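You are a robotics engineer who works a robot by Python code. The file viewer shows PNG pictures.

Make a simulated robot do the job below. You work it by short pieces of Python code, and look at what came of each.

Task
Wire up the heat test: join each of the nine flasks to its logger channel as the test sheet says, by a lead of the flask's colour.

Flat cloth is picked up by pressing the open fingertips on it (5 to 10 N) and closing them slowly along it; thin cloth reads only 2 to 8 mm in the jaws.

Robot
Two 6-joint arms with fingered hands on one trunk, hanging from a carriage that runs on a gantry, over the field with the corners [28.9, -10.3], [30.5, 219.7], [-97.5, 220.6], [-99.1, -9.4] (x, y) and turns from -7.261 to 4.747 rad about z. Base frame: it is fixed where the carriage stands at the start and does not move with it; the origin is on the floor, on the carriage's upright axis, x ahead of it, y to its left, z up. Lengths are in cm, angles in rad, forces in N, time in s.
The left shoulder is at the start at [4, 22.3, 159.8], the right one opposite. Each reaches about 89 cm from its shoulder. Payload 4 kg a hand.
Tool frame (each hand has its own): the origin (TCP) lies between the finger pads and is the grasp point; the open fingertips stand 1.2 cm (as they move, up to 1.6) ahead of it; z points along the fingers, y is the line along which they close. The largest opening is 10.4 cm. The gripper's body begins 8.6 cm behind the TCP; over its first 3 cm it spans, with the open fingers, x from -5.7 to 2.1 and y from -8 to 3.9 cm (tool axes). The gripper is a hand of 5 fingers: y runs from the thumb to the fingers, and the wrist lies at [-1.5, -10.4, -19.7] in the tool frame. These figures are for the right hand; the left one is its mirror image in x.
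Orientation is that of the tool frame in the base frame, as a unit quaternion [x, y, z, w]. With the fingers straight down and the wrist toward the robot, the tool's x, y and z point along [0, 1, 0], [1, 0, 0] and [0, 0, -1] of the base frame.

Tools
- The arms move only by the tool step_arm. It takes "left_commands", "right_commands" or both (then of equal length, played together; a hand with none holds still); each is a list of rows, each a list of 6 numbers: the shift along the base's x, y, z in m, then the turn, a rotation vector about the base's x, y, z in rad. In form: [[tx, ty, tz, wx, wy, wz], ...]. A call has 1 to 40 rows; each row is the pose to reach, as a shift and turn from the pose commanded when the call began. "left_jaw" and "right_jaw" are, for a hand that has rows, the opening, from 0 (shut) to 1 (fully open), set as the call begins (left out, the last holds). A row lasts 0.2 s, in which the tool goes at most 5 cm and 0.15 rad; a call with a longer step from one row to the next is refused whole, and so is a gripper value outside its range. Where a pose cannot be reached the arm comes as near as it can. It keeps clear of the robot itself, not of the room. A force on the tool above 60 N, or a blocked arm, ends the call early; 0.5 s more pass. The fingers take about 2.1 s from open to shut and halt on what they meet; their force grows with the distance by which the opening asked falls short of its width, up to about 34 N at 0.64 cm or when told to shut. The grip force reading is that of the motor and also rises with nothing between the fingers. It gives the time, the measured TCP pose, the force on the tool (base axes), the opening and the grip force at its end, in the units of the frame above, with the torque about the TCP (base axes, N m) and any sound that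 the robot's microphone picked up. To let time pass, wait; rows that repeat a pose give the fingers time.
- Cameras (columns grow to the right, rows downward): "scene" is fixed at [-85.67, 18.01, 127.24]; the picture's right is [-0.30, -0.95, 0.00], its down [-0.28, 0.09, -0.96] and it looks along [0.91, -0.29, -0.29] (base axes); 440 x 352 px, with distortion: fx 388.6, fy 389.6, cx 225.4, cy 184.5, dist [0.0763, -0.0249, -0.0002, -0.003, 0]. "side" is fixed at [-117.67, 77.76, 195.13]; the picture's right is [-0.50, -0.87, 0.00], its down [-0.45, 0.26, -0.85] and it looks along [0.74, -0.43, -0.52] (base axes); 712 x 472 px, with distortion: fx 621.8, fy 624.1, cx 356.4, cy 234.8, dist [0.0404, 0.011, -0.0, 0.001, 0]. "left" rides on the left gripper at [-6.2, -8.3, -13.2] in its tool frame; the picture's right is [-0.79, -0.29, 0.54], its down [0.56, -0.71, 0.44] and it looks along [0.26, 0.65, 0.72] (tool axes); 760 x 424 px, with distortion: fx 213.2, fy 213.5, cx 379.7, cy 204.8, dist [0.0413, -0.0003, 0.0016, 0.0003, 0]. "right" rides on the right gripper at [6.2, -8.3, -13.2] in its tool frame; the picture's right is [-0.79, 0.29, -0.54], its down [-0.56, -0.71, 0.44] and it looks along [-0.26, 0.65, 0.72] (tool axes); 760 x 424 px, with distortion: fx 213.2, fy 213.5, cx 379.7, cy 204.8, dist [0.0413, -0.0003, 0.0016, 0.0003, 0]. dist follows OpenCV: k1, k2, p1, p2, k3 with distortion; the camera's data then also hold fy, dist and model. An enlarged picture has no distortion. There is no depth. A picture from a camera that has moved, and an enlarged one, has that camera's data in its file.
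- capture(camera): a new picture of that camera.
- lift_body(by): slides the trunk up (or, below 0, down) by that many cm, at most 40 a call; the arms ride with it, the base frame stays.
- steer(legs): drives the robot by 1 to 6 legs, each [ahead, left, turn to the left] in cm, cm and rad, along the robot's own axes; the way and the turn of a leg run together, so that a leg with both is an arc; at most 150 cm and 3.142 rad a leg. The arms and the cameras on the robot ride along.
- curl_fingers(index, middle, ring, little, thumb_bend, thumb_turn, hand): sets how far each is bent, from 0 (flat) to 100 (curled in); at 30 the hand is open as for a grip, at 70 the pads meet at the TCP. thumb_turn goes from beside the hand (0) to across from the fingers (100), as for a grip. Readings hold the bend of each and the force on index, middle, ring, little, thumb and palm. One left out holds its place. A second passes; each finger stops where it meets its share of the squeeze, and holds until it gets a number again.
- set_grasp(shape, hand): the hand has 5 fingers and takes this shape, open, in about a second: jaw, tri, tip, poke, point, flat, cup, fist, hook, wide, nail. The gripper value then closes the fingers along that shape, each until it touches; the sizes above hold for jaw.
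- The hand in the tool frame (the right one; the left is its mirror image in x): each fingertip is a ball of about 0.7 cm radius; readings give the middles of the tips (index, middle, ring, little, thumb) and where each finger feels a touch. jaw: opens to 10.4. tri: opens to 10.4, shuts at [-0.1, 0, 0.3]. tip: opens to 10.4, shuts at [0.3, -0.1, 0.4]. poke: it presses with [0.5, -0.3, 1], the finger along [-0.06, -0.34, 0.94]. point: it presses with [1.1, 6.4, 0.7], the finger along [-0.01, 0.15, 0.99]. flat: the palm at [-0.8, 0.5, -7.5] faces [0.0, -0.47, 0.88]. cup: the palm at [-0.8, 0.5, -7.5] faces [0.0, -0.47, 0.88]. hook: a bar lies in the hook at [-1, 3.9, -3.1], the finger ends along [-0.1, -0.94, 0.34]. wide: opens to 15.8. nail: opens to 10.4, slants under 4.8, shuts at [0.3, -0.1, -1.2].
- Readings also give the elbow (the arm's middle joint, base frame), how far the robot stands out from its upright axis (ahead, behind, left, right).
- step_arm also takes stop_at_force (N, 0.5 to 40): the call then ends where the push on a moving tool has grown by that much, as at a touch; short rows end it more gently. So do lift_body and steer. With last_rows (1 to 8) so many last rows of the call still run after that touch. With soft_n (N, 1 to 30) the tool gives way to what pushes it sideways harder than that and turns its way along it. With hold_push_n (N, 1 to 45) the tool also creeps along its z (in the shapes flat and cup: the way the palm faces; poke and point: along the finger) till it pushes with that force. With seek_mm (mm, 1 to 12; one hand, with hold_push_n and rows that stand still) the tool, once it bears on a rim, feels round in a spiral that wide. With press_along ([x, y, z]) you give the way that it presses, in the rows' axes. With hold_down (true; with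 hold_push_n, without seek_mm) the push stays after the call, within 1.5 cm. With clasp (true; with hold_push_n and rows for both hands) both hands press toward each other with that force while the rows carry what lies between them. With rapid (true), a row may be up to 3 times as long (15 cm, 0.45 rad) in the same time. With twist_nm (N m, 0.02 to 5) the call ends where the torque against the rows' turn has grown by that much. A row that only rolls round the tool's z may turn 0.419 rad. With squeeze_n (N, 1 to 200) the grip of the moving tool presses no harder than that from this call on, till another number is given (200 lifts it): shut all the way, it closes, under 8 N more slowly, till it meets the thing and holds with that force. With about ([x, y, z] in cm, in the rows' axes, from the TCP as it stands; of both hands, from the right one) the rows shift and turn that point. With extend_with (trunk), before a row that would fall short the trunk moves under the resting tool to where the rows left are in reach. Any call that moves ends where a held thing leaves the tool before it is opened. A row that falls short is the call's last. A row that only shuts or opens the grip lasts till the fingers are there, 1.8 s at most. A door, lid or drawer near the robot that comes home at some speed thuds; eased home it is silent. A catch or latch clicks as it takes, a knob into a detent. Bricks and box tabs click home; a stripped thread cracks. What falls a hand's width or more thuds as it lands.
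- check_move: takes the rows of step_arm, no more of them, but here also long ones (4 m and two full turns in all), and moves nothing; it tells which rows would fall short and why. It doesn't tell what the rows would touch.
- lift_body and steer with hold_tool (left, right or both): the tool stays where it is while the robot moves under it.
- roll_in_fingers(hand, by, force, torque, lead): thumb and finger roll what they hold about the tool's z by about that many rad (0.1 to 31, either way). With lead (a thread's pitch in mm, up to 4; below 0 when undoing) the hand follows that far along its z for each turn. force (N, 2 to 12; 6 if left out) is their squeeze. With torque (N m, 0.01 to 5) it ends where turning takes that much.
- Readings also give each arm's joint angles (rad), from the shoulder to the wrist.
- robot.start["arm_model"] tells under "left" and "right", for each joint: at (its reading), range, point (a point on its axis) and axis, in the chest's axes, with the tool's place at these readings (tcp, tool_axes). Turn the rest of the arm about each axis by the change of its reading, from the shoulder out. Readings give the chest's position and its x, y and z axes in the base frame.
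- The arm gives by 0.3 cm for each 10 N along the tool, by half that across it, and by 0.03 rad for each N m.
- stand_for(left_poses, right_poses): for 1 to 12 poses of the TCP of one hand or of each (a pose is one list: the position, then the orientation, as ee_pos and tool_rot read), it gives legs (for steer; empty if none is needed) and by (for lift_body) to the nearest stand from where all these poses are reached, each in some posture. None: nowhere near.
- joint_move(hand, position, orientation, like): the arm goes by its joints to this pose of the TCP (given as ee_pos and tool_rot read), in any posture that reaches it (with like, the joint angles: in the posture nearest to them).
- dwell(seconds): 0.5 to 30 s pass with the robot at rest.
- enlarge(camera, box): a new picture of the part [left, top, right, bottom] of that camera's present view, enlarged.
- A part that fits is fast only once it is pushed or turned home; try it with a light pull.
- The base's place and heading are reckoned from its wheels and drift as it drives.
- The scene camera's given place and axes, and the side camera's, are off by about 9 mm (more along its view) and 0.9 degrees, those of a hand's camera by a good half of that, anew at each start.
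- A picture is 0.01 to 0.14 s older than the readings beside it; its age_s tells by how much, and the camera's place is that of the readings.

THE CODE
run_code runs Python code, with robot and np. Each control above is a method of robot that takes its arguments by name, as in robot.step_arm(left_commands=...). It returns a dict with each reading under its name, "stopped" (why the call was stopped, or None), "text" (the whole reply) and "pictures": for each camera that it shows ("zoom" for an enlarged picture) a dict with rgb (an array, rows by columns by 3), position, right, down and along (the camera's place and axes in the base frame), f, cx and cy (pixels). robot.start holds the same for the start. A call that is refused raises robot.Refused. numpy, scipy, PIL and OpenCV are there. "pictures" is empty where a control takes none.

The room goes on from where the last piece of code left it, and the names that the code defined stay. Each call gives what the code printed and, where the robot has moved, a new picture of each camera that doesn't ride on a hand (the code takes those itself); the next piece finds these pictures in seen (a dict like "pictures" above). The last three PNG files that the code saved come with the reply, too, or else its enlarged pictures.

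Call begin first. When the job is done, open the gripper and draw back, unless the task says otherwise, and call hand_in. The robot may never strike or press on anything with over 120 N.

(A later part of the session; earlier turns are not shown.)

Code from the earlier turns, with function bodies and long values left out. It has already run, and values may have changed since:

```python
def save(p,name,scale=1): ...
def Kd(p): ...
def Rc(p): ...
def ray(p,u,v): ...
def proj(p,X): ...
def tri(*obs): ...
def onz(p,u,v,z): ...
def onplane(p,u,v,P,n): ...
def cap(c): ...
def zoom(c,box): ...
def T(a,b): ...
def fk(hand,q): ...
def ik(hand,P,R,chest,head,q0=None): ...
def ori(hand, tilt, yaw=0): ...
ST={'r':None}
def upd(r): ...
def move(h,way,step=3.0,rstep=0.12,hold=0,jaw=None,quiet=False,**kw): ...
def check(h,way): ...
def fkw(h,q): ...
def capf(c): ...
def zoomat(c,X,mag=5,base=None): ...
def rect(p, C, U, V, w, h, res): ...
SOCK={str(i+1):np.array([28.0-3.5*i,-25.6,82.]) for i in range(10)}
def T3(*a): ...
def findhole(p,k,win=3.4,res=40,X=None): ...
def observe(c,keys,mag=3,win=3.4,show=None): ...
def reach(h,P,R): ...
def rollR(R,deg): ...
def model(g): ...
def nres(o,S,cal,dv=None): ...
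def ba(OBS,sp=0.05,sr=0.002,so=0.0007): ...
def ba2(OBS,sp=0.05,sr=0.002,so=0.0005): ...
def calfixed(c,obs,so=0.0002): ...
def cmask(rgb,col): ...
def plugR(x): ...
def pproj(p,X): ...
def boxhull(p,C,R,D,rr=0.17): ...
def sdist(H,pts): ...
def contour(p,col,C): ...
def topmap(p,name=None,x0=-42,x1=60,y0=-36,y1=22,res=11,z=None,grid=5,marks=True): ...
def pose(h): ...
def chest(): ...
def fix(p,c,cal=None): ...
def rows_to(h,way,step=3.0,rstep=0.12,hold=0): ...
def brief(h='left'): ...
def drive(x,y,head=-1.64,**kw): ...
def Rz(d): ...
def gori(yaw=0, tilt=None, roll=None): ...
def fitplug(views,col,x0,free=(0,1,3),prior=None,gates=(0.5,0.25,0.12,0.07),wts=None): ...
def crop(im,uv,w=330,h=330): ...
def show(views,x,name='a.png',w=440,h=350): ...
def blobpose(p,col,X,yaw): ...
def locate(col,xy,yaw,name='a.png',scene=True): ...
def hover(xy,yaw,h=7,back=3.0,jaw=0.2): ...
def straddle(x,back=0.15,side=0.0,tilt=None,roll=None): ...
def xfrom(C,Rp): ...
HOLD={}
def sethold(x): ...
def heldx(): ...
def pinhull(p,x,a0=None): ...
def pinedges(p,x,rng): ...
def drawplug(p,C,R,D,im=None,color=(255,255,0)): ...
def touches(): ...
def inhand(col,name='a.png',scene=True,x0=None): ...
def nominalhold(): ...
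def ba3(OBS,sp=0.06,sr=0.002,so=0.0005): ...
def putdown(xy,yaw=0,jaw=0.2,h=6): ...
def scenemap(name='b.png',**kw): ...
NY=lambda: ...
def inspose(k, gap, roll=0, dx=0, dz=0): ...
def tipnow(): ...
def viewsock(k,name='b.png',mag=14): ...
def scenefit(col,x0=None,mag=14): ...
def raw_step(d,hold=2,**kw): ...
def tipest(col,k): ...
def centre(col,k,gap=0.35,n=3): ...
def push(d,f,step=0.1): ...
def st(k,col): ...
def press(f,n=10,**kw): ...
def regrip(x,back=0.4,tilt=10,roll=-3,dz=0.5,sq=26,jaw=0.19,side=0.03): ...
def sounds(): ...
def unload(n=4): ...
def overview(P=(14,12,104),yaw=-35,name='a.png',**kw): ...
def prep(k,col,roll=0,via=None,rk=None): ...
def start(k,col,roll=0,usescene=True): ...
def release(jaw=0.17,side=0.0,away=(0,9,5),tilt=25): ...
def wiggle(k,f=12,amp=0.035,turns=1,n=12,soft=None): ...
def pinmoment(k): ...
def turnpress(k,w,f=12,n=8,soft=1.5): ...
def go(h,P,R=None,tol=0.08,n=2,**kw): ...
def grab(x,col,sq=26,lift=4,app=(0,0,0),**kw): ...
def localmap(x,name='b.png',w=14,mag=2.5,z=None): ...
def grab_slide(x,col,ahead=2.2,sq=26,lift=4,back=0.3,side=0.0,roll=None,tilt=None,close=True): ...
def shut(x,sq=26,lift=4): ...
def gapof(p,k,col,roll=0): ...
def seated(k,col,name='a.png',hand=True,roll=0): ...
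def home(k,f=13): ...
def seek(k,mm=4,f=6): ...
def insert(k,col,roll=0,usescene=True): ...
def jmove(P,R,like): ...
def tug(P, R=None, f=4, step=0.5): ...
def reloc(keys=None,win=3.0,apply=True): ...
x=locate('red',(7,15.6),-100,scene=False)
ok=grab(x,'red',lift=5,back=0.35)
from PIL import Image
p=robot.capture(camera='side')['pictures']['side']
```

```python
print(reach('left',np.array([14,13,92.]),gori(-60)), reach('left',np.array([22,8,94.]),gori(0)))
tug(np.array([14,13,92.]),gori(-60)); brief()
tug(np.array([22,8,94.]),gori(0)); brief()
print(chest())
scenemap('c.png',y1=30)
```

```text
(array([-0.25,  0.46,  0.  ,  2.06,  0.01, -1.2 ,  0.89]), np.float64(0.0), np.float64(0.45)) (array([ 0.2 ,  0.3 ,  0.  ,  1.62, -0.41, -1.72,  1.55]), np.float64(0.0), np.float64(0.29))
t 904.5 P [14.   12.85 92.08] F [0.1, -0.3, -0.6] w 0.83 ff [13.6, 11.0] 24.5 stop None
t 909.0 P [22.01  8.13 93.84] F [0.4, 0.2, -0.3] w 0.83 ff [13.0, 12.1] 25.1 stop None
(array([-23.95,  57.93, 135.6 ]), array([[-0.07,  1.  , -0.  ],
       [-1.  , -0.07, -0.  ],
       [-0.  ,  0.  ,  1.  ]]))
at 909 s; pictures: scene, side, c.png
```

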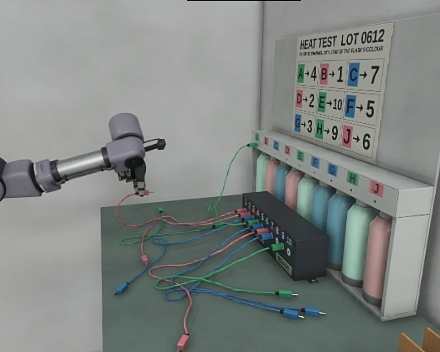

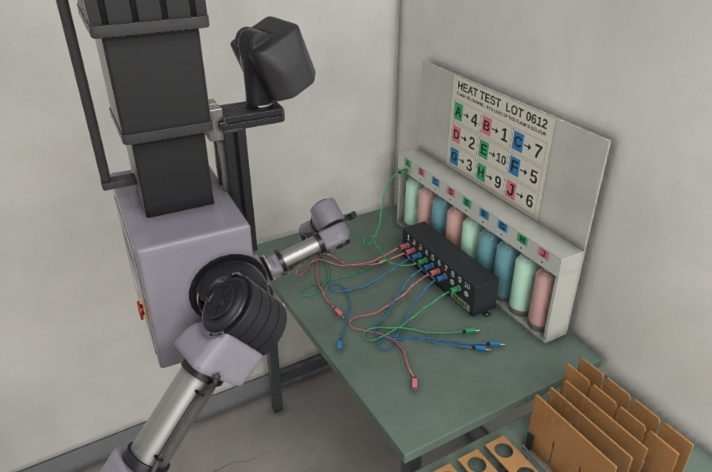

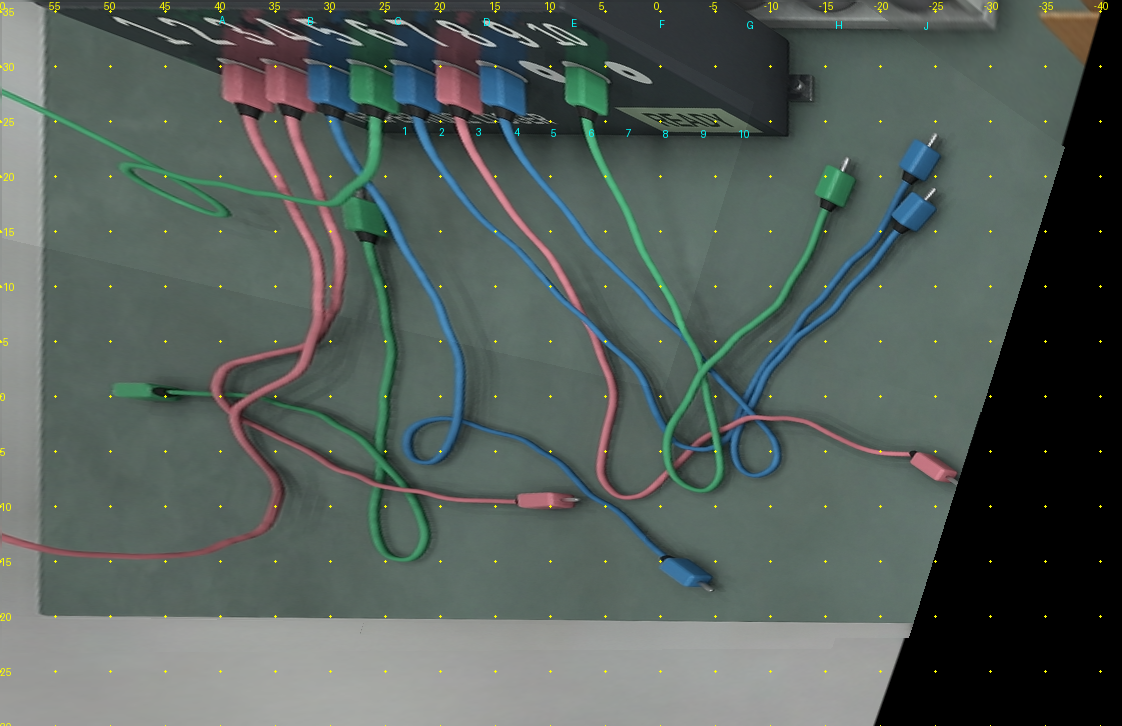

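```python
upd(robot.lift_body(by=10.8,stop_at_force=4)); brief()
drive(-19,38,stop_at_force=4); brief(); print(chest()[0])
drive(-19,27,hold_tool='left'); brief(); print(chest()[0])
P,R=inspose('B',7,0); print(P, reach('left',P,R))
P2,R2=inspose('B',0,0); print(P2, reach('left',P2,R2))
```

```text
t 916.3 P [ 22.04   8.01 104.73] F [0.3, 0.2, 0.2] w 0.83 ff [13.1, 11.7] 24.9 stop None
drive [-19.01  37.78 146.36] None
t 920.9 P [ 26.97 -11.84 104.68] F [0.6, 0.0, -0.9] w 0.83 ff [13.4, 11.7] 24.9 stop None
[-19.01  37.78 146.36]
drive [-18.98  27.14 146.37] None
t 923.9 P [ 26.98 -11.57 104.82] F [-0.5, -0.2, -0.1] w 0.82 ff [13.2, 11.9] 25.1 stop None
[-18.98  27.14 146.37]
[ 31.95 -24.15 102.69] (array([ 0.23,  0.4 ,  0.  ,  1.47, -0.31, -1.59,  1.56]), np.float64(0.0), np.float64(0.42))
[ 31.89 -31.15 102.69] (array([ 0.48,  0.32,  0.  ,  1.12, -0.4 , -1.46,  1.54]), np.float64(0.0), np.float64(0.54))
at 924 s; pictures: scene, side
```

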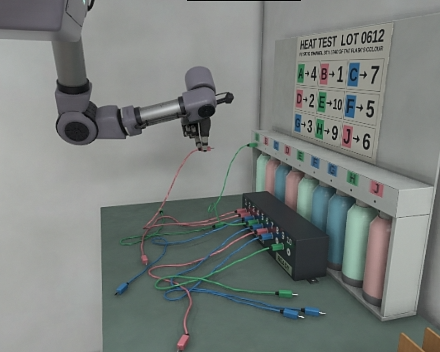

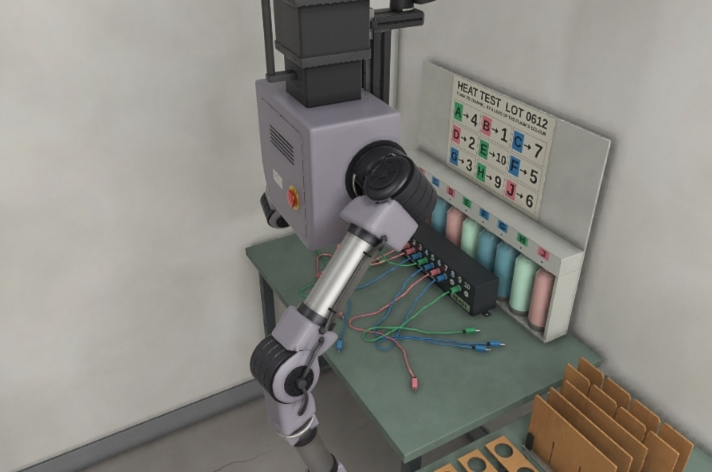

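```python
tug(*inspose('B',7,0)); brief()
print(reloc(['B','C','D']))
print(inhand('red'))
print(HOLD)
```

```text
t 930.0 P [ 32.05 -24.32 102.58] F [-0.7, -0.2, -1.0] w 0.82 ff [13.2, 11.9] 25.1 stop None
reloc ['B', 'C'] [-0.04  0.17 -0.04] [0. 0. 0.] rms 0.07
None
held C [-0.39  0.03  0.55] tip [-3.24  0.2   0.87] ypr [ 2.5  0.5 -0.5] scene off [ 0.04 -0.01 -0.05] [87, 82, 24, 13] 0.013
[ 32.06 -24.59 102.08   0.04   0.01  -0.01]
{'C': array([-0.39,  0.03,  0.55]), 'R': array([[-0.99,  0.06, -0.11],
       [ 0.06,  1.  ,  0.06],
       [ 0.11,  0.05, -0.99]])}
at 932 s; pictures: scene, side, a.png
```

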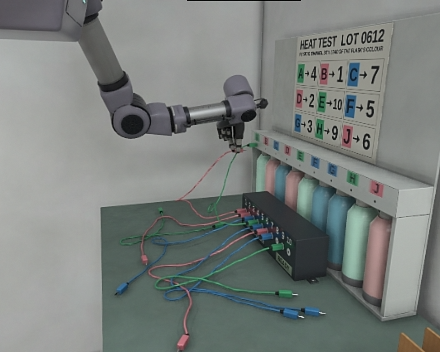

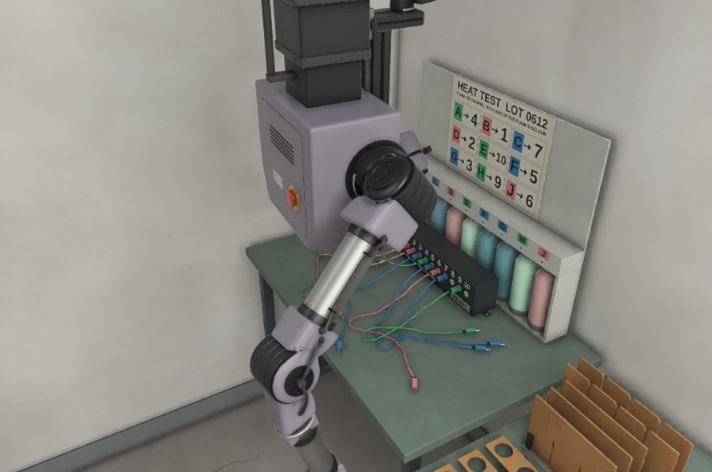

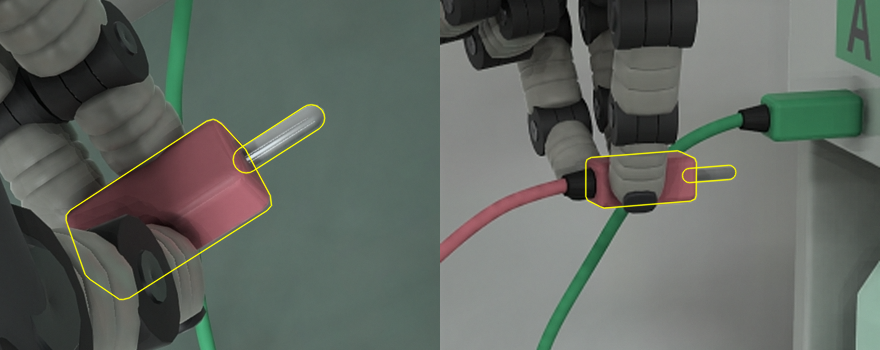

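```python
ok=insert('B','red',roll=0); print(ok); brief()
```

```text
tip-socket [-0.08  0.6   0.03] scene-read [ 0.07 -0.02]
 tip-socket [ 0.    0.6  -0.03] scene-read [0.05 0.  ]
 tip-socket [0.01 0.49 0.09] scene-read [ 0.05 -0.17]
started: tip [ 0.21 -0.36  0.06] [ 0.16 -0.44 -0.02] F [-0.7, 1.8, 0.1] stop
 turn [0.3 0.  1.4] tip [ 0.2  -0.7  -0.07] [-1.8, 11.0, 3.6] M [0.06 0.02 0.03] [ 0.9 -0.6  0.1] [11.6, 11.4] [] None
 turn [1.2 0.  0.6] tip [ 0.21 -0.96  0.05] [-0.9, 13.1, 1.5] M [-0.02  0.01  0.02] [ 1.7 -2.2  0.3] [11.7, 12.6] [] None
 turn [-0.4 -0.   0.3] tip [ 0.17 -1.07 -0.03] [0.1, 12.8, 2.7] M [ 0.03  0.01 -0.  ] [ 2.  -1.8 -0. ] [11.7, 12.9] [] None
 turn [ 0.5  0.  -0.1] tip [ 0.34 -1.03 -0.02] [0.1, 14.0, 1.6] M [0.02 0.01 0.04] [ 2.5 -2.6  0.2] [11.7, 13.0] [] None
 turn [0.4 0.  0.8] tip [ 0.22 -1.18 -0.06] [0.3, 15.7, 2.2] M [0.01 0.03 0.02] [ 2.8 -2.7  0.2] [11.8, 13.0] [] None
 turn [0.1 0.  0.4] tip [ 0.24 -1.22 -0.09] [-0.1, 15.5, 1.0] M [-0.05  0.01  0.02] [ 3.3 -3.   0.2] [12.0, 13.0] [] None
 turn [-1.  -0.   0.3] tip [ 0.24 -1.73 -0.17] [0.0, 14.6, 2.3] M [-0.01  0.01  0.01] [ 3.5 -1.6  0.3] [12.1, 12.5] ['heard: snap'] None
snap True
True
t 951.3 P [ 31.8  -32.66 102.44] F [0.0, 14.6, 2.3] w 0.74 ff [12.1, 12.5] 25.6 stop None
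at 951 s; pictures: scene, side, 1365_zoom.png, 1368_zoom.png, 1371_zoom.png
```

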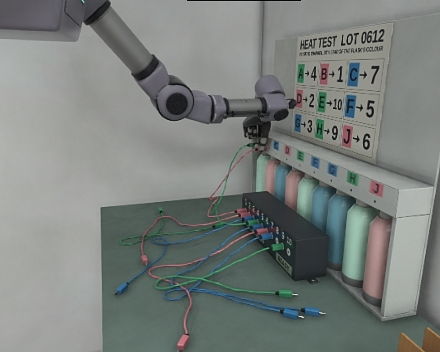

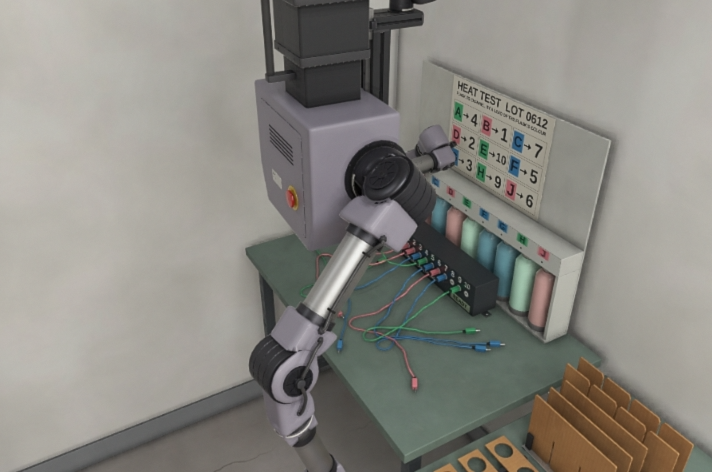

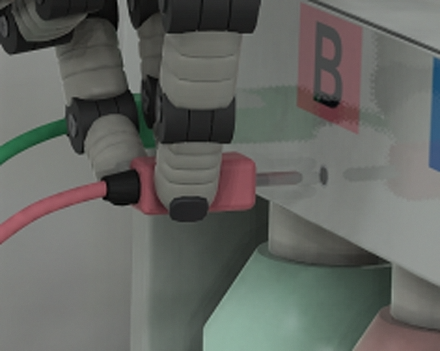

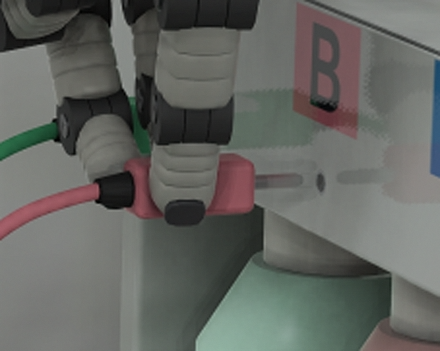

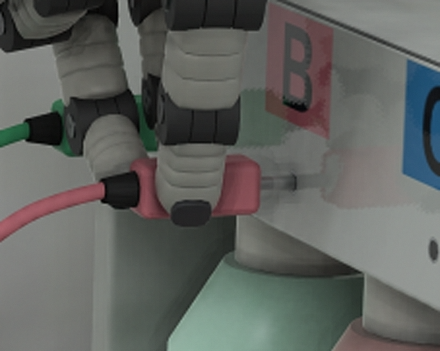

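```python
release(jaw=0.19,away=(-3,10,5)); brief()
print(seated('B','red'))
scenemap('c.png',y1=30)
```

```text
unload [ 0.02 14.6   2.3 ] -> [0.79, 3.76, -0.02]
  unload [ 0.79  3.76 -0.02] -> [0.87, 1.28, -0.47]
  unload [ 0.87  1.28 -0.47] -> [0.26, 0.39, 0.05]
 light pull [-0.1, -1.8, -1.6] True []
  unload [-0.1 -1.8 -1.6] -> [-1.72, -2.36, -0.23]
  unload [-1.72 -2.36 -0.23] -> [-2.41, 1.67, 0.8]
t 959.4 P [ 31.76 -32.63 102.53] F [-0.2, -0.5, 0.4] w 2.19 ff [0.0, 0.0] 0.0 stop None
t 963.0 P [ 28.78 -22.48 107.69] F [-0.2, 0.0, 0.3] w 2.19 ff [0.0, 0.0] 0.0 stop None
B gap -0.01 roll 2.6 136
[ 31.82 -32.76 101.99  -0.01   0.     0.04]
at 963 s; pictures: scene, side, a.png, c.png
```

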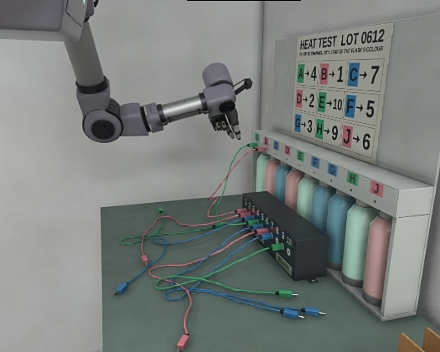

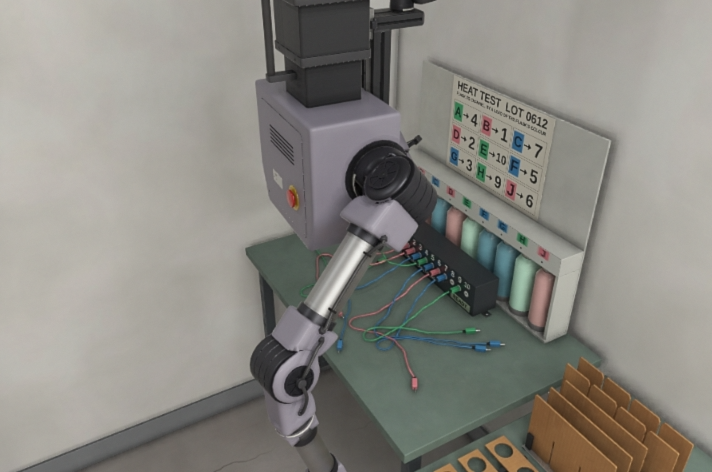

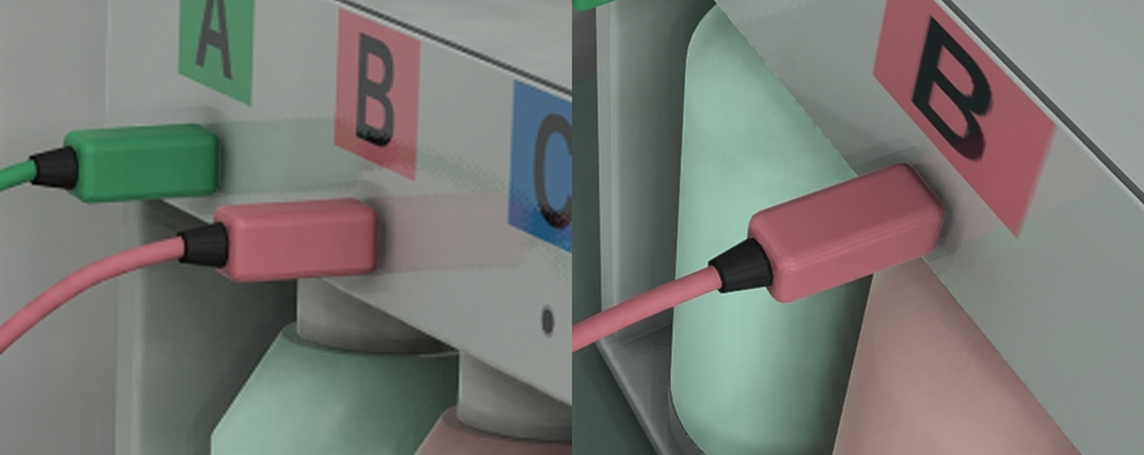

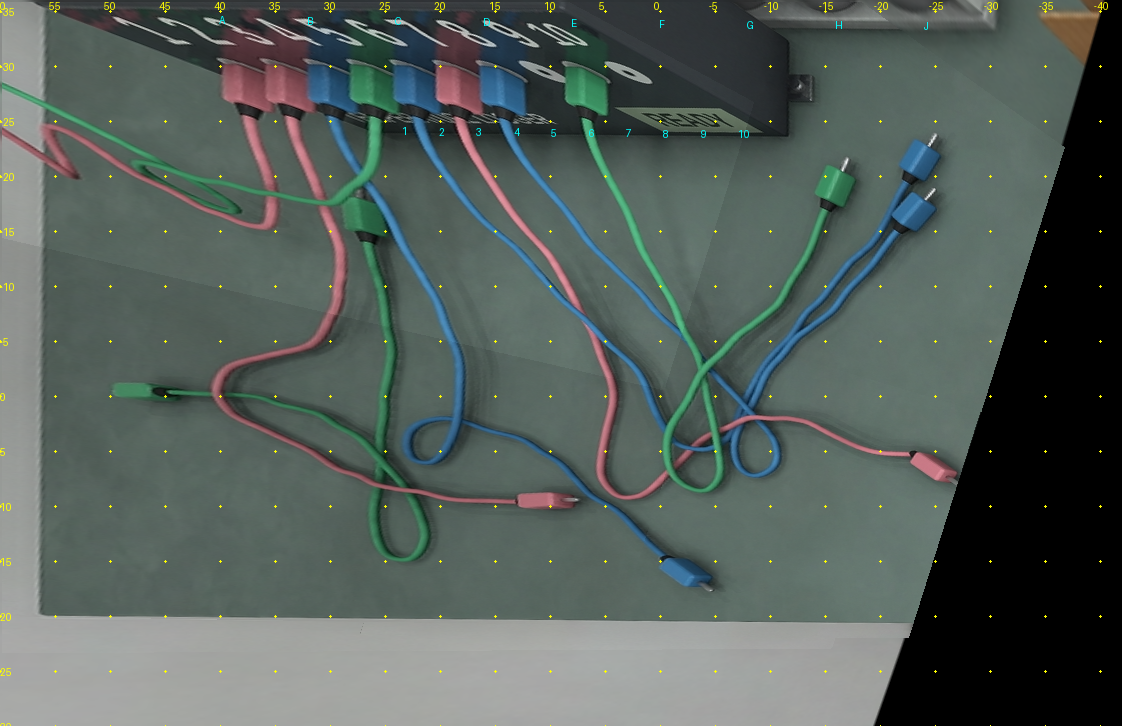

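```python
go('left',np.array([25,-18,108.]),gori(-10,15),n=0)
drive(-22,54,stop_at_force=6)
upd(robot.lift_body(by=-10.8,stop_at_force=5)); brief(); print(chest()[0])
print(reach('left',np.array([10.3,9.3,79.5]),gori(-90)))
hover((10.3,9.3),-90,h=8,jaw=0.18); brief()
x=locate('red',(10.3,9.3),-90,scene=False); print(x)
localmap(x)
```

```text
drive [-21.76  54.11 146.31] None
t 977.2 P [22.11  8.64 97.3 ] F [0.1, -0.2, 0.1] w 2.19 ff [0.0, 0.0] 0.0 stop None
[-21.74  54.08 135.44]
(array([-0.23,  0.31,  0.  ,  1.76,  0.32, -0.81,  0.16]), np.float64(0.0), np.float64(0.71))
q [-0.286, 0.515, 0.0, 1.934, 0.41, -0.895, 0.323]
t 980.5 P [13.39  9.33 86.01] F [-0.4, 0.0, -0.5] w 1.79 ff [0.0, 0.0] 0.0 stop None
plug [10.09  9.36 78.73] -87.2 [158] 0.01
[10.09  9.36 78.73 -1.52  0.    0.  ]
at 981 s; pictures: scene, side, a.png, b.png
```

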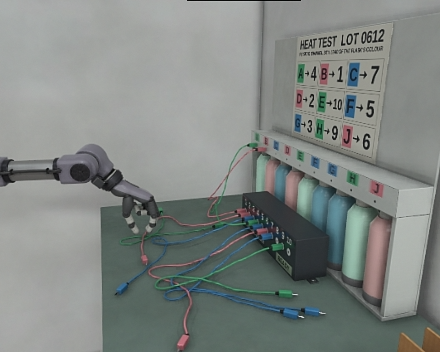

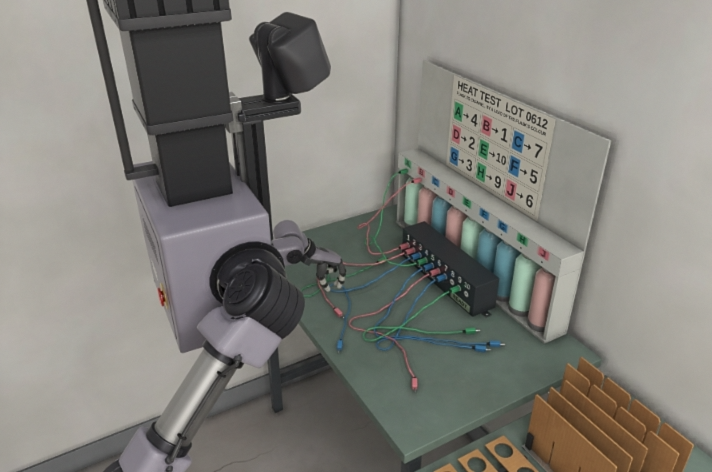

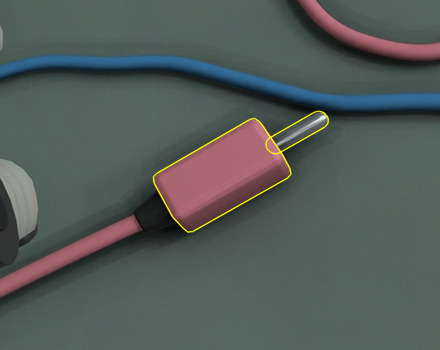

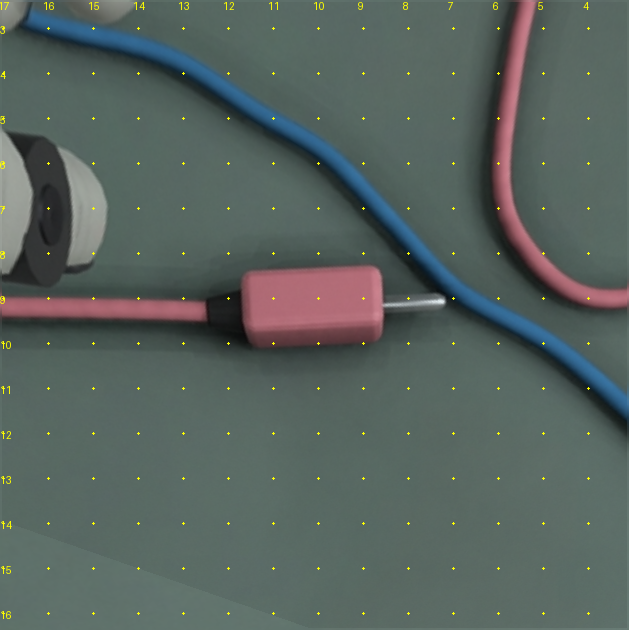

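```python
ok=grab(x,'red',lift=5); print(ok); brief()
```

```text
touch at [10.1   9.45 79.29] aim [10.19  9.43] [0.6, -0.3, -0.1] [None, None, None, None, [0.55, -1.89, 1.23]]
t 989.5 P [10.    9.42 84.25] F [0.3, -0.1, 0.4] w 0.64 ff [13.6, 11.4] 25.0 stop None
[[-0.54, 0.68, 0.45], [1.02, 0.73, 0.32], None, None, [0.01, -0.65, 0.36]] [-0.14 -0.05  0.58]
True
t 989.5 P [10.    9.42 84.25] F [0.3, -0.1, 0.4] w 0.64 ff [13.6, 11.4] 25.0 stop None
at 989 s; pictures: scene, side, 1415_zoom.png
```

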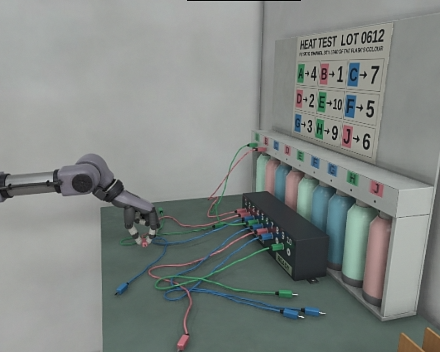

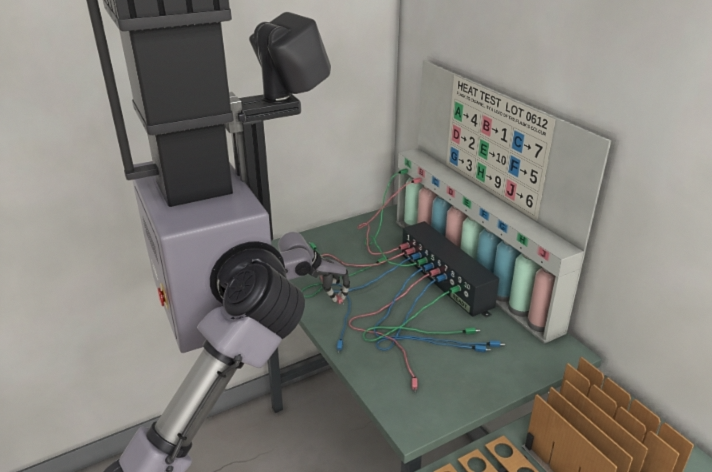

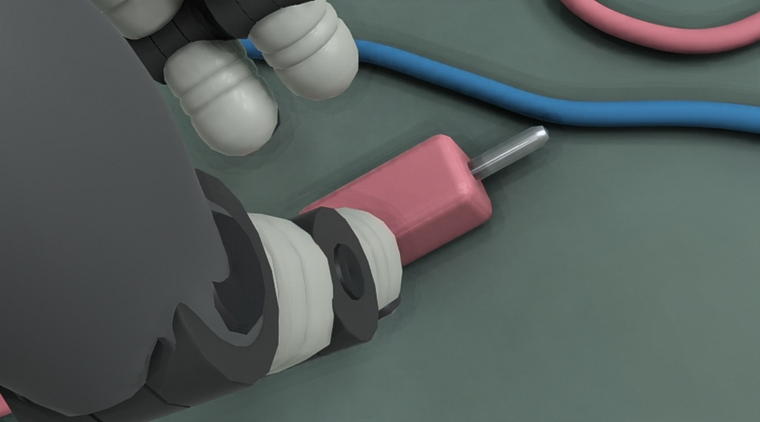

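```python
tug(np.array([16,8,91.]),gori(-50)); brief()
tug(np.array([23,4,94.]),gori(0)); brief()
upd(robot.lift_body(by=10.8,stop_at_force=4)); brief()
drive(-29,38,stop_at_force=4); brief(); print(chest()[0])
drive(-35,27,hold_tool='left'); brief(); print(chest()[0])
P,R=inspose('D',7,0); print(P, reach('left',P,R))
tug(*inspose('D',7,0)); brief()
print(reloc(['C','D','E']))
print(inhand('red'))
```

```text
t 993.6 P [16.03  8.09 91.25] F [0.9, -0.5, -0.3] w 0.56 ff [13.9, 10.7] 24.6 stop None
t 997.7 P [23.28  4.   93.93] F [-0.2, -1.1, 0.0] w 0.56 ff [14.5, 10.3] 24.6 stop None
t 1004.9 P [ 23.04   4.08 104.65] F [-0.2, 0.7, -1.2] w 0.57 ff [14.3, 10.2] 24.5 stop None
drive [-28.82  38.39 146.18] None
t 1009.0 P [ 16.   -11.82 104.67] F [0.7, -0.1, 0.2] w 0.55 ff [15.3, 9.6] 24.9 stop None
[-28.82  38.39 146.18]
drive [-34.86  26.74 146.24] None
t 1012.7 P [ 15.58 -12.34 104.52] F [0.3, 0.4, -1.0] w 0.57 ff [14.9, 10.2] 25.1 stop None
[-34.86  26.74 146.24]
[ 15.96 -24.   102.63] (array([ 0.19,  0.42,  0.  ,  1.51, -0.28, -1.6 ,  1.58]), np.float64(0.0), np.float64(0.41))
t 1017.9 P [ 16.12 -24.08 102.58] F [0.5, 0.2, 0.6] w 0.57 ff [14.9, 10.1] 25.0 stop None
reloc ['C', 'D', 'E'] [0.08 0.11 0.02] [ 0. -0. -0.] rms 0.06
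None
held C [-0.17 -0.04  0.63] tip [-3.03 -0.02  0.9 ] ypr [-1.1  1.2  2.1] scene off [ 0.07 -0.06  0.07] [87, 98, 28, 15] 0.012
[ 16.18 -24.21 101.97  -0.02   0.02   0.04]
at 1018 s; pictures: scene, side, a.png
```

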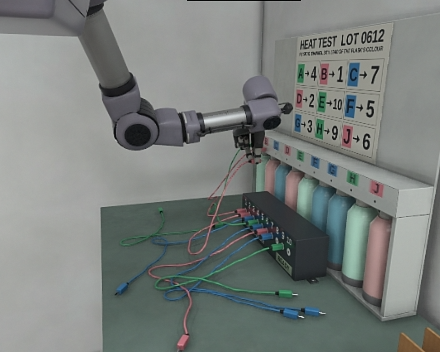

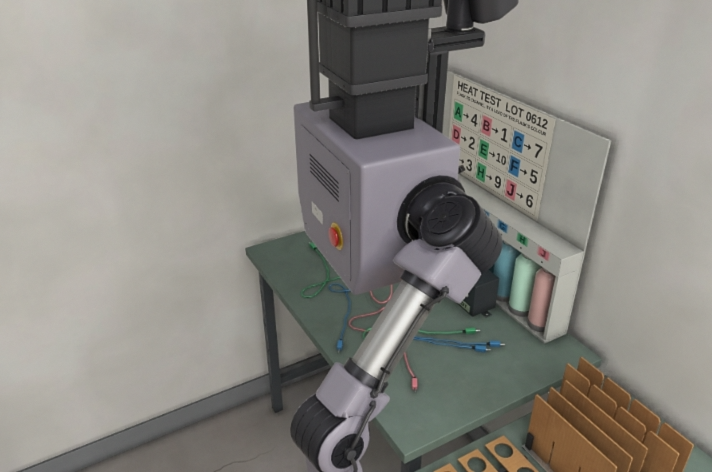

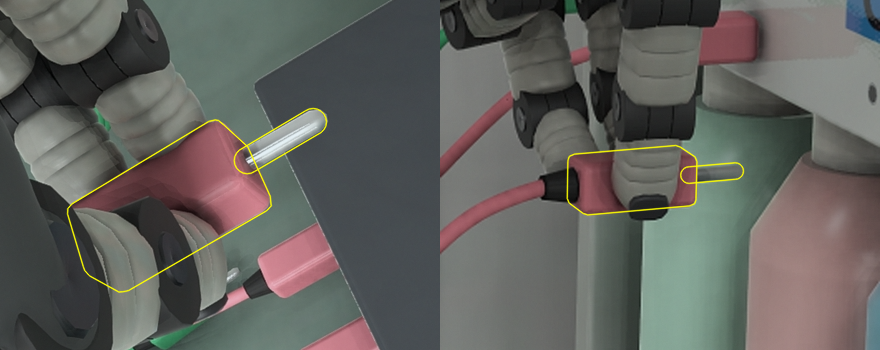

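```python
ok=insert('D','red',roll=0); print(ok); brief()
if ok:
    release(jaw=0.19,away=(-3,10,5)); brief()
    print(seated('D','red'))
    scenemap('c.png',y1=30)
```

```text
tip-socket [0.08 0.45 0.03] scene-read [-0.09 -0.03]
started: tip [-0.06 -0.38 -0.05] [-0.06 -0.41  0.02] F [-0.5, 1.9, 1.8] stop
 turn [0.3 0.  1.4] tip [ 0.01 -1.08 -0.08] [-0.7, 10.7, 2.7] M [ 0.04 -0.    0.  ] [ 1.1 -0.5 -0.1] [13.9, 10.9] [] None
 turn [0.8 0.  0.1] tip [ 0.07 -1.27 -0.  ] [-0.3, 13.0, 1.5] M [-0.02 -0.    0.04] [ 1.2 -1.2  0.1] [13.1, 12.5] [] None
 turn [-0.4 -0.   0.9] tip [ 0.13 -1.6  -0.12] [0.7, 10.2, 1.0] M [-0.03 -0.02  0.02] [ 2.1 -1.2 -0.1] [13.2, 12.6] [] None
 turn [-0.7 -0.   0.5] tip [ 0.09 -1.59 -0.01] [0.0, 13.3, 3.0] M [-0.01  0.    0.05] [ 2.6 -0.3 -0. ] [13.2, 12.7] ['heard: snap'] None
 turn [0. 0. 0.] tip [ 0.08 -1.85 -0.04] [1.6, 15.1, 0.5] M [-0.08  0.02  0.01] [ 2.8 -0.3 -0. ] [15.0, 12.7] [] None
snap True
True
t 1033.4 P [ 15.78 -32.83 102.61] F [1.6, 15.1, 0.5] w 0.65 ff [15.0, 12.7] 25.8 stop None
  unload [ 1.61 15.1   0.5 ] -> [0.81, 6.29, 0.4]
  unload [0.81 6.29 0.4 ] -> [0.24, 1.04, 0.38]
 light pull [1.2, -1.0, -0.9] True []
  unload [ 1.2 -1.  -0.9] -> [1.26, -1.5, -0.62]
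  unload [ 1.26 -1.5  -0.62] -> [-1.18, -0.29, 0.05]
t 1040.4 P [ 15.87 -32.61 102.59] F [-0.1, 0.3, -0.1] w 2.11 ff [0.3, 0.1] 0.1 stop None
t 1044.2 P [ 12.67 -22.56 107.57] F [0.9, -0.2, 0.1] w 2.11 ff [0.0, 0.0] 0.1 stop None
D gap 0.0 roll -0.5 144
[ 15.83 -32.6  101.99  -0.01   0.    -0.01]
at 1044 s; pictures: scene, side, a.png, c.png
```

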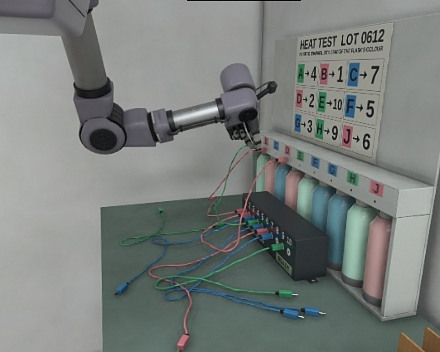

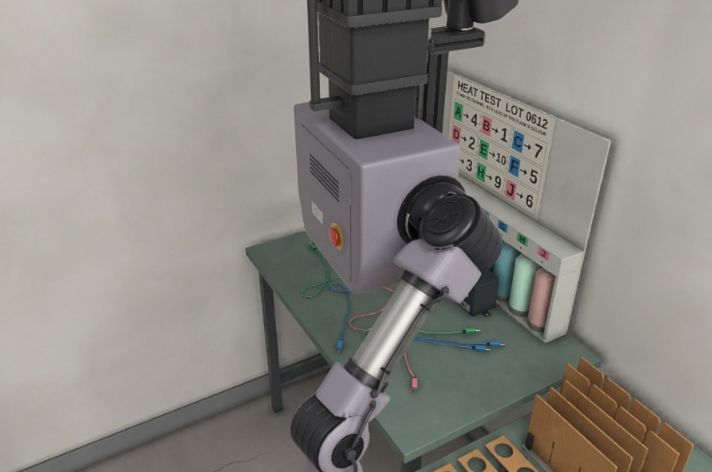

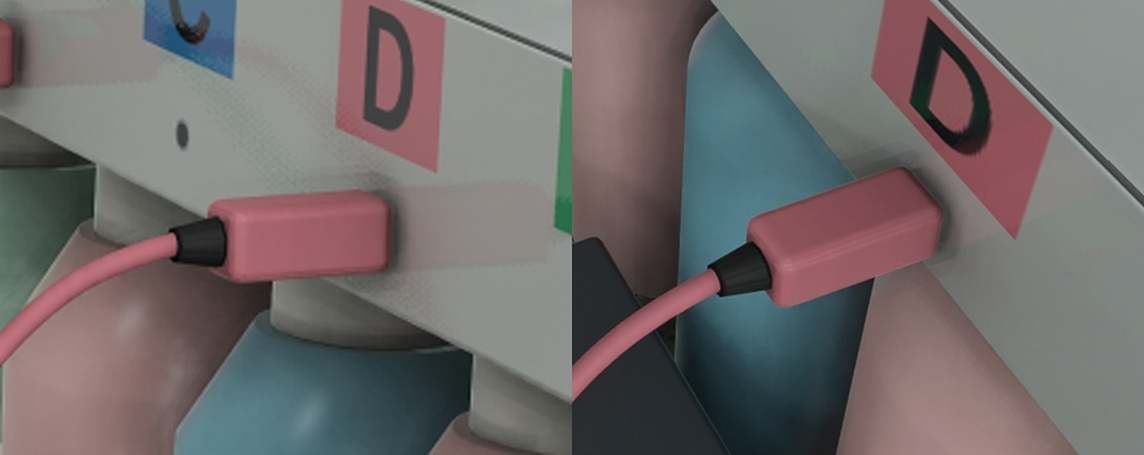

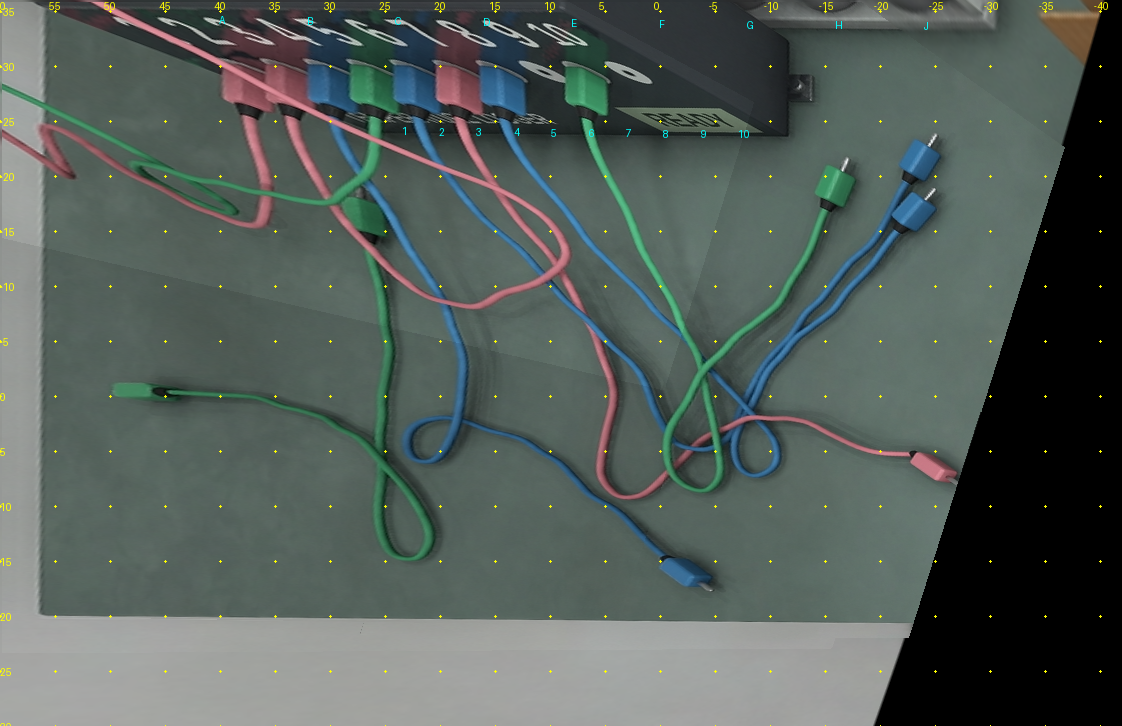

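```python
am=robot.start['arm_model']['left']
try:
    print([ (np.round(j['range'],2)) for j in am['joints']])
except Exception as e: print(am)
print(chest())
c0,Rc=chest()
# emulate other stands by shifting the target
def reach_from(stand,P,R):
    return reach('left',np.array(P,float)-np.array(stand,float)+c0,R)
for stand in [(10,50,135.5),(18,50,135.5),(25,50,135.5),(18,42,135.5)]:
    print('stand',stand)
    for P,yaw in [((47.5,-0.5,79.3),-90),((47.5,-0.5,87),-90),((38,5,84),-120),((35,3,79.3),-150),((35,3,79.3),-165),((35,3,79.3),-180)]:
        q,e,m=reach_from(stand,P,gori(yaw)); print('  ',P,yaw,q,e,m)
```

```text
{'at': [-0.00087, 0.39427, 0.0, 1.80537, 0.34331, -1.14302, 0.09879], 'range': [[-1.15192, 2.96706], [-0.40143, 2.56563], [0.0, 0.0], [0.03491, 2.51327], [-2.86234, 2.86234], [-2.00713, 2.00713], [-3.00197, 3.00197]], 'point': [[4.0, 15.24, 0.0], [4.0, 22.3, 0.0], [3.99, 26.26, -9.53], [7.0, 35.52, -31.77], [17.32, 35.77, -32.38], [38.24, 40.12, -27.52], [41.55, 40.12, -31.91]], 'axis': [[0.0, -1.0, 0.0], [1.0, 0.0, -0.0009], [0.0, 0.0, 0.0], [-0.0003, -0.9233, -0.3841], [-0.9728, 0.0893, -0.2137], [-0.0783, -0.9952, -0.0593], [-0.6019, -0.0003, 0.7985]], 'slides': [False, False, False, False, False, False, False], 'tcp': [48.69, 38.62, -47.24], 'tool_axes': [[-0.0004, 1.0, 0.0], [1.0, 0.0004, 0.0001], [0.0001, 0.0, -1.0]]}
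(array([-34.82,  26.81, 146.2 ]), array([[-0.08,  1.  ,  0.  ],
       [-1.  , -0.08,  0.  ],
       [ 0.  ,  0.  ,  1.  ]]))
stand (10, 50, 135.5)
   (47.5, -0.5, 79.3) -90 [-0.06  0.43  0.    1.54  0.5  -0.78  0.07] 0.0 0.83
   (47.5, -0.5, 87) -90 [-0.11  0.54  0.    1.78  0.51 -0.94  0.24] 0.0 0.73
   (38, 5, 84) -120 [-0.16  0.44  0.    1.87  0.77 -1.05 -0.35] 0.0 0.64
   (35, 3, 79.3) -150 [ 0.11  0.34  0.    1.5   0.99 -1.33 -1.02] 0.0 0.68
   (35, 3, 79.3) -165 [ 0.22  0.32  0.    1.37  1.02 -1.5  -1.27] 0.0 0.5
   (35, 3, 79.3) -180 [-1.15  2.5   0.    2.04  1.28  0.29 -0.15] 15.79 0.0
stand (18, 50, 135.5)
   (47.5, -0.5, 79.3) -90 [-0.05  0.22  0.    1.61  0.27 -0.85  0.11] 0.0 0.62
   (47.5, -0.5, 87) -90 [-0.06  0.28  0.    1.85  0.28 -1.07  0.2 ] 0.0 0.66
   (38, 5, 84) -120 [-0.12  0.15  0.    1.91  0.52 -1.18 -0.39] 0.0 0.55
   (35, 3, 79.3) -150 [ 0.11  0.14  0.    1.55  0.78 -1.36 -0.97] 0.0 0.54
   (35, 3, 79.3) -165 [ 0.21  0.14  0.    1.44  0.83 -1.51 -1.2 ] 0.0 0.49
   (35, 3, 79.3) -180 [ 0.31  0.12  0.    1.3   0.82 -1.67 -1.43] 0.0 0.34
stand (25, 50, 135.5)
   (47.5, -0.5, 79.3) -90 [-0.04  0.03  0.    1.62  0.08 -0.88  0.1 ] 0.0 0.43
   (47.5, -0.5, 87) -90 [-0.03  0.03  0.    1.86  0.08 -1.13  0.13] 0.0 0.44
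   (38, 5, 84) -120 [-0.09 -0.11  0.    1.89  0.31 -1.23 -0.46] 0.0 0.29
   (35, 3, 79.3) -150 [ 0.12 -0.05  0.    1.55  0.59 -1.36 -0.96] 0.0 0.35
   (35, 3, 79.3) -165 [ 0.22 -0.03  0.    1.43  0.66 -1.51 -1.18] 0.0 0.37
   (35, 3, 79.3) -180 [ 0.32 -0.03  0.    1.29  0.68 -1.64 -1.4 ] 0.0 0.36
stand (18, 42, 135.5)
   (47.5, -0.5, 79.3) -90 [-0.3   0.25  0.    1.82  0.24 -0.81  0.18] 0.0 0.65
   (47.5, -0.5, 87) -90 [-0.32  0.34  0.    2.07  0.25 -1.01  0.29] 0.0 0.45
   (38, 5, 84) -120 [-0.36  0.16  0.    2.11  0.51 -1.13 -0.37] 0.0 0.4
   (35, 3, 79.3) -150 [-0.13  0.15  0.    1.81  0.78 -1.35 -0.93] 0.0 0.55
   (35, 3, 79.3) -165 [-0.04  0.16  0.    1.73  0.85 -1.52 -1.14] 0.0 0.49
   (35, 3, 79.3) -180 [ 0.05  0.14  0.    1.63  0.85 -1.7  -1.35] 0.0 0.31
at 1044 s; pictures: none, as the robot has not moved
```

```python
go('left',np.array([6,-16,110.]),gori(-30,15),n=0)
drive(-35,50,stop_at_force=6)
go('left',np.array([-3,1,108.]),gori(-90,7),n=0); brief()
drive(13,52,stop_at_force=6)
upd(robot.lift_body(by=-10.8,stop_at_force=5)); brief(); print(chest()[0])
r=robot.dwell(seconds=0.5); print({k:v for k,v in r.items() if 'elbow' in k})
```

```text
drive [-34.92  50.12 146.12] None
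t 1053.2 P [ -3.06   1.02 108.09] F [0.1, 0.7, 0.2] w 2.09 ff [0.0, 0.1] 0.0 stop None
drive [ 12.55  51.64 146.3 ] None
t 1070.5 P [44.31  2.3  97.32] F [0.8, 0.2, -0.5] w 2.09 ff [0.0, 0.0] 0.0 stop None
[ 12.64  51.74 135.48]
{'left_elbow': [52.07, 43.43, 105.94], 'right_elbow': [-14.83, 74.72, 112.68]}
at 1071 s; pictures: scene, side
```

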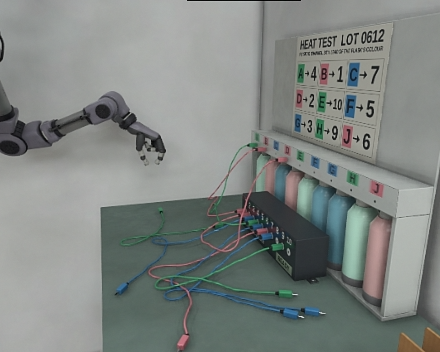

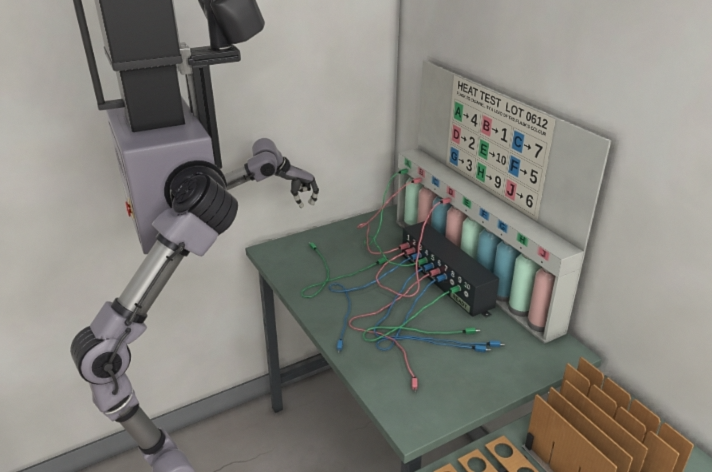

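```python
hover((47.5,-0.5),-90,h=8,back=1.5,jaw=0.2); brief()
x=locate('green',(47.5,-0.5),90,scene=False); print(x)
localmap(x)
r=robot.dwell(seconds=0.5); print({k:v for k,v in r.items() if 'elbow' in k})
```

```text
q [-0.049, 0.482, 0.0, 1.728, 0.475, -0.955, 0.201]
t 1073.2 P [48.86 -0.34 86.24] F [1.0, 0.2, 0.6] w 2.14 ff [0.0, 0.0] 0.0 stop None
Traceback (most recent call last):
  File "code21", line 31, in locate
    X=np.array([xy[0],xy[1],TZ+0.63]); z=zoomat('left',X,4)
                                         ~~~~~~^^^^^^^^^^^^
  File "code10", line 13, in zoomat
    base=base or capf(c); W,H=SZ[c]
                 ~~~~^^^
  File "code10", line 11, in capf
    def capf(c): return fix(cap(c),c)
                        ~~~^^^^^^^^^^
  File "code20", line 9, in fix
    R=Rc(p); u,s,vt=np.linalg.svd(R); R=u@vt; pos=np.array(p['position'],float)
TypeError: 'numpy.ndarray' object is not callable
at 1073 s; pictures: scene, side
```

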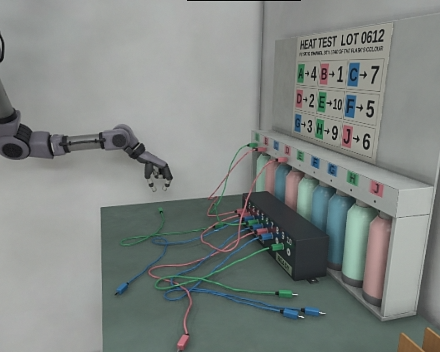

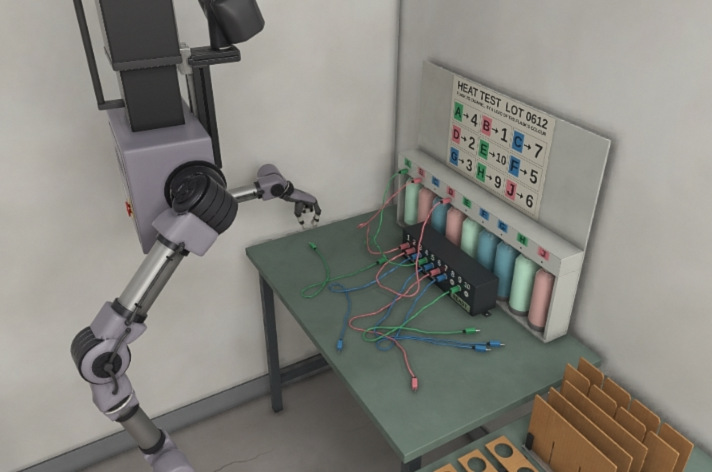

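```python
import linecache,re,types,dis
ks=[k for k in linecache.cache if k.startswith('code')]
print(len(ks))
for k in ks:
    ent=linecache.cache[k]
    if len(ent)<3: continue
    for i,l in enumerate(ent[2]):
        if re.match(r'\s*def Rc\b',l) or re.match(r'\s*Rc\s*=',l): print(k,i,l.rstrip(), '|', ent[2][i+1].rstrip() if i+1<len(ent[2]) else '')
# which globals do my helpers use that I may have overwritten?
mine={'c0','am','q','e','m','P','R','yaw','stand','p','f','fn','ok','r','x','P2','R2','Rc','k','l','i','ent','ks'}
def gl(co):
    s={ins.argval for ins in dis.get_instructions(co) if ins.opname in('LOAD_GLOBAL',)}
    for c in co.co_consts:
        if isinstance(c,types.CodeType): s|=gl(c)
    return s
for n_,f_ in list(globals().items()):
    if isinstance(f_,types.FunctionType) and f_.__code__.co_filename.startswith('code'):
        u_=gl(f_.__code__)&mine
        if u_: print(n_,u_)
```

```text
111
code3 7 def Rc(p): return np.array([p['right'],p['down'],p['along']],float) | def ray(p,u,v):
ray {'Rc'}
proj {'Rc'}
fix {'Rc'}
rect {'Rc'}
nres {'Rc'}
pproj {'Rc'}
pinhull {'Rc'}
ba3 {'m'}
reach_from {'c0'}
at 1073 s; pictures: none, as the robot has not moved
```

```python
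def Rc(p): return np.array([p['right'],p['down'],p['along']],float)
x=locate('green',(47.5,-0.5),90,scene=False); print(x)
localmap(x)
```

```text
plug [46.26 -0.37 78.73] 89.1 [259] 0.009
[46.26 -0.37 78.73  1.56  0.    0.  ]
at 1073 s; pictures: a.png, b.png
```

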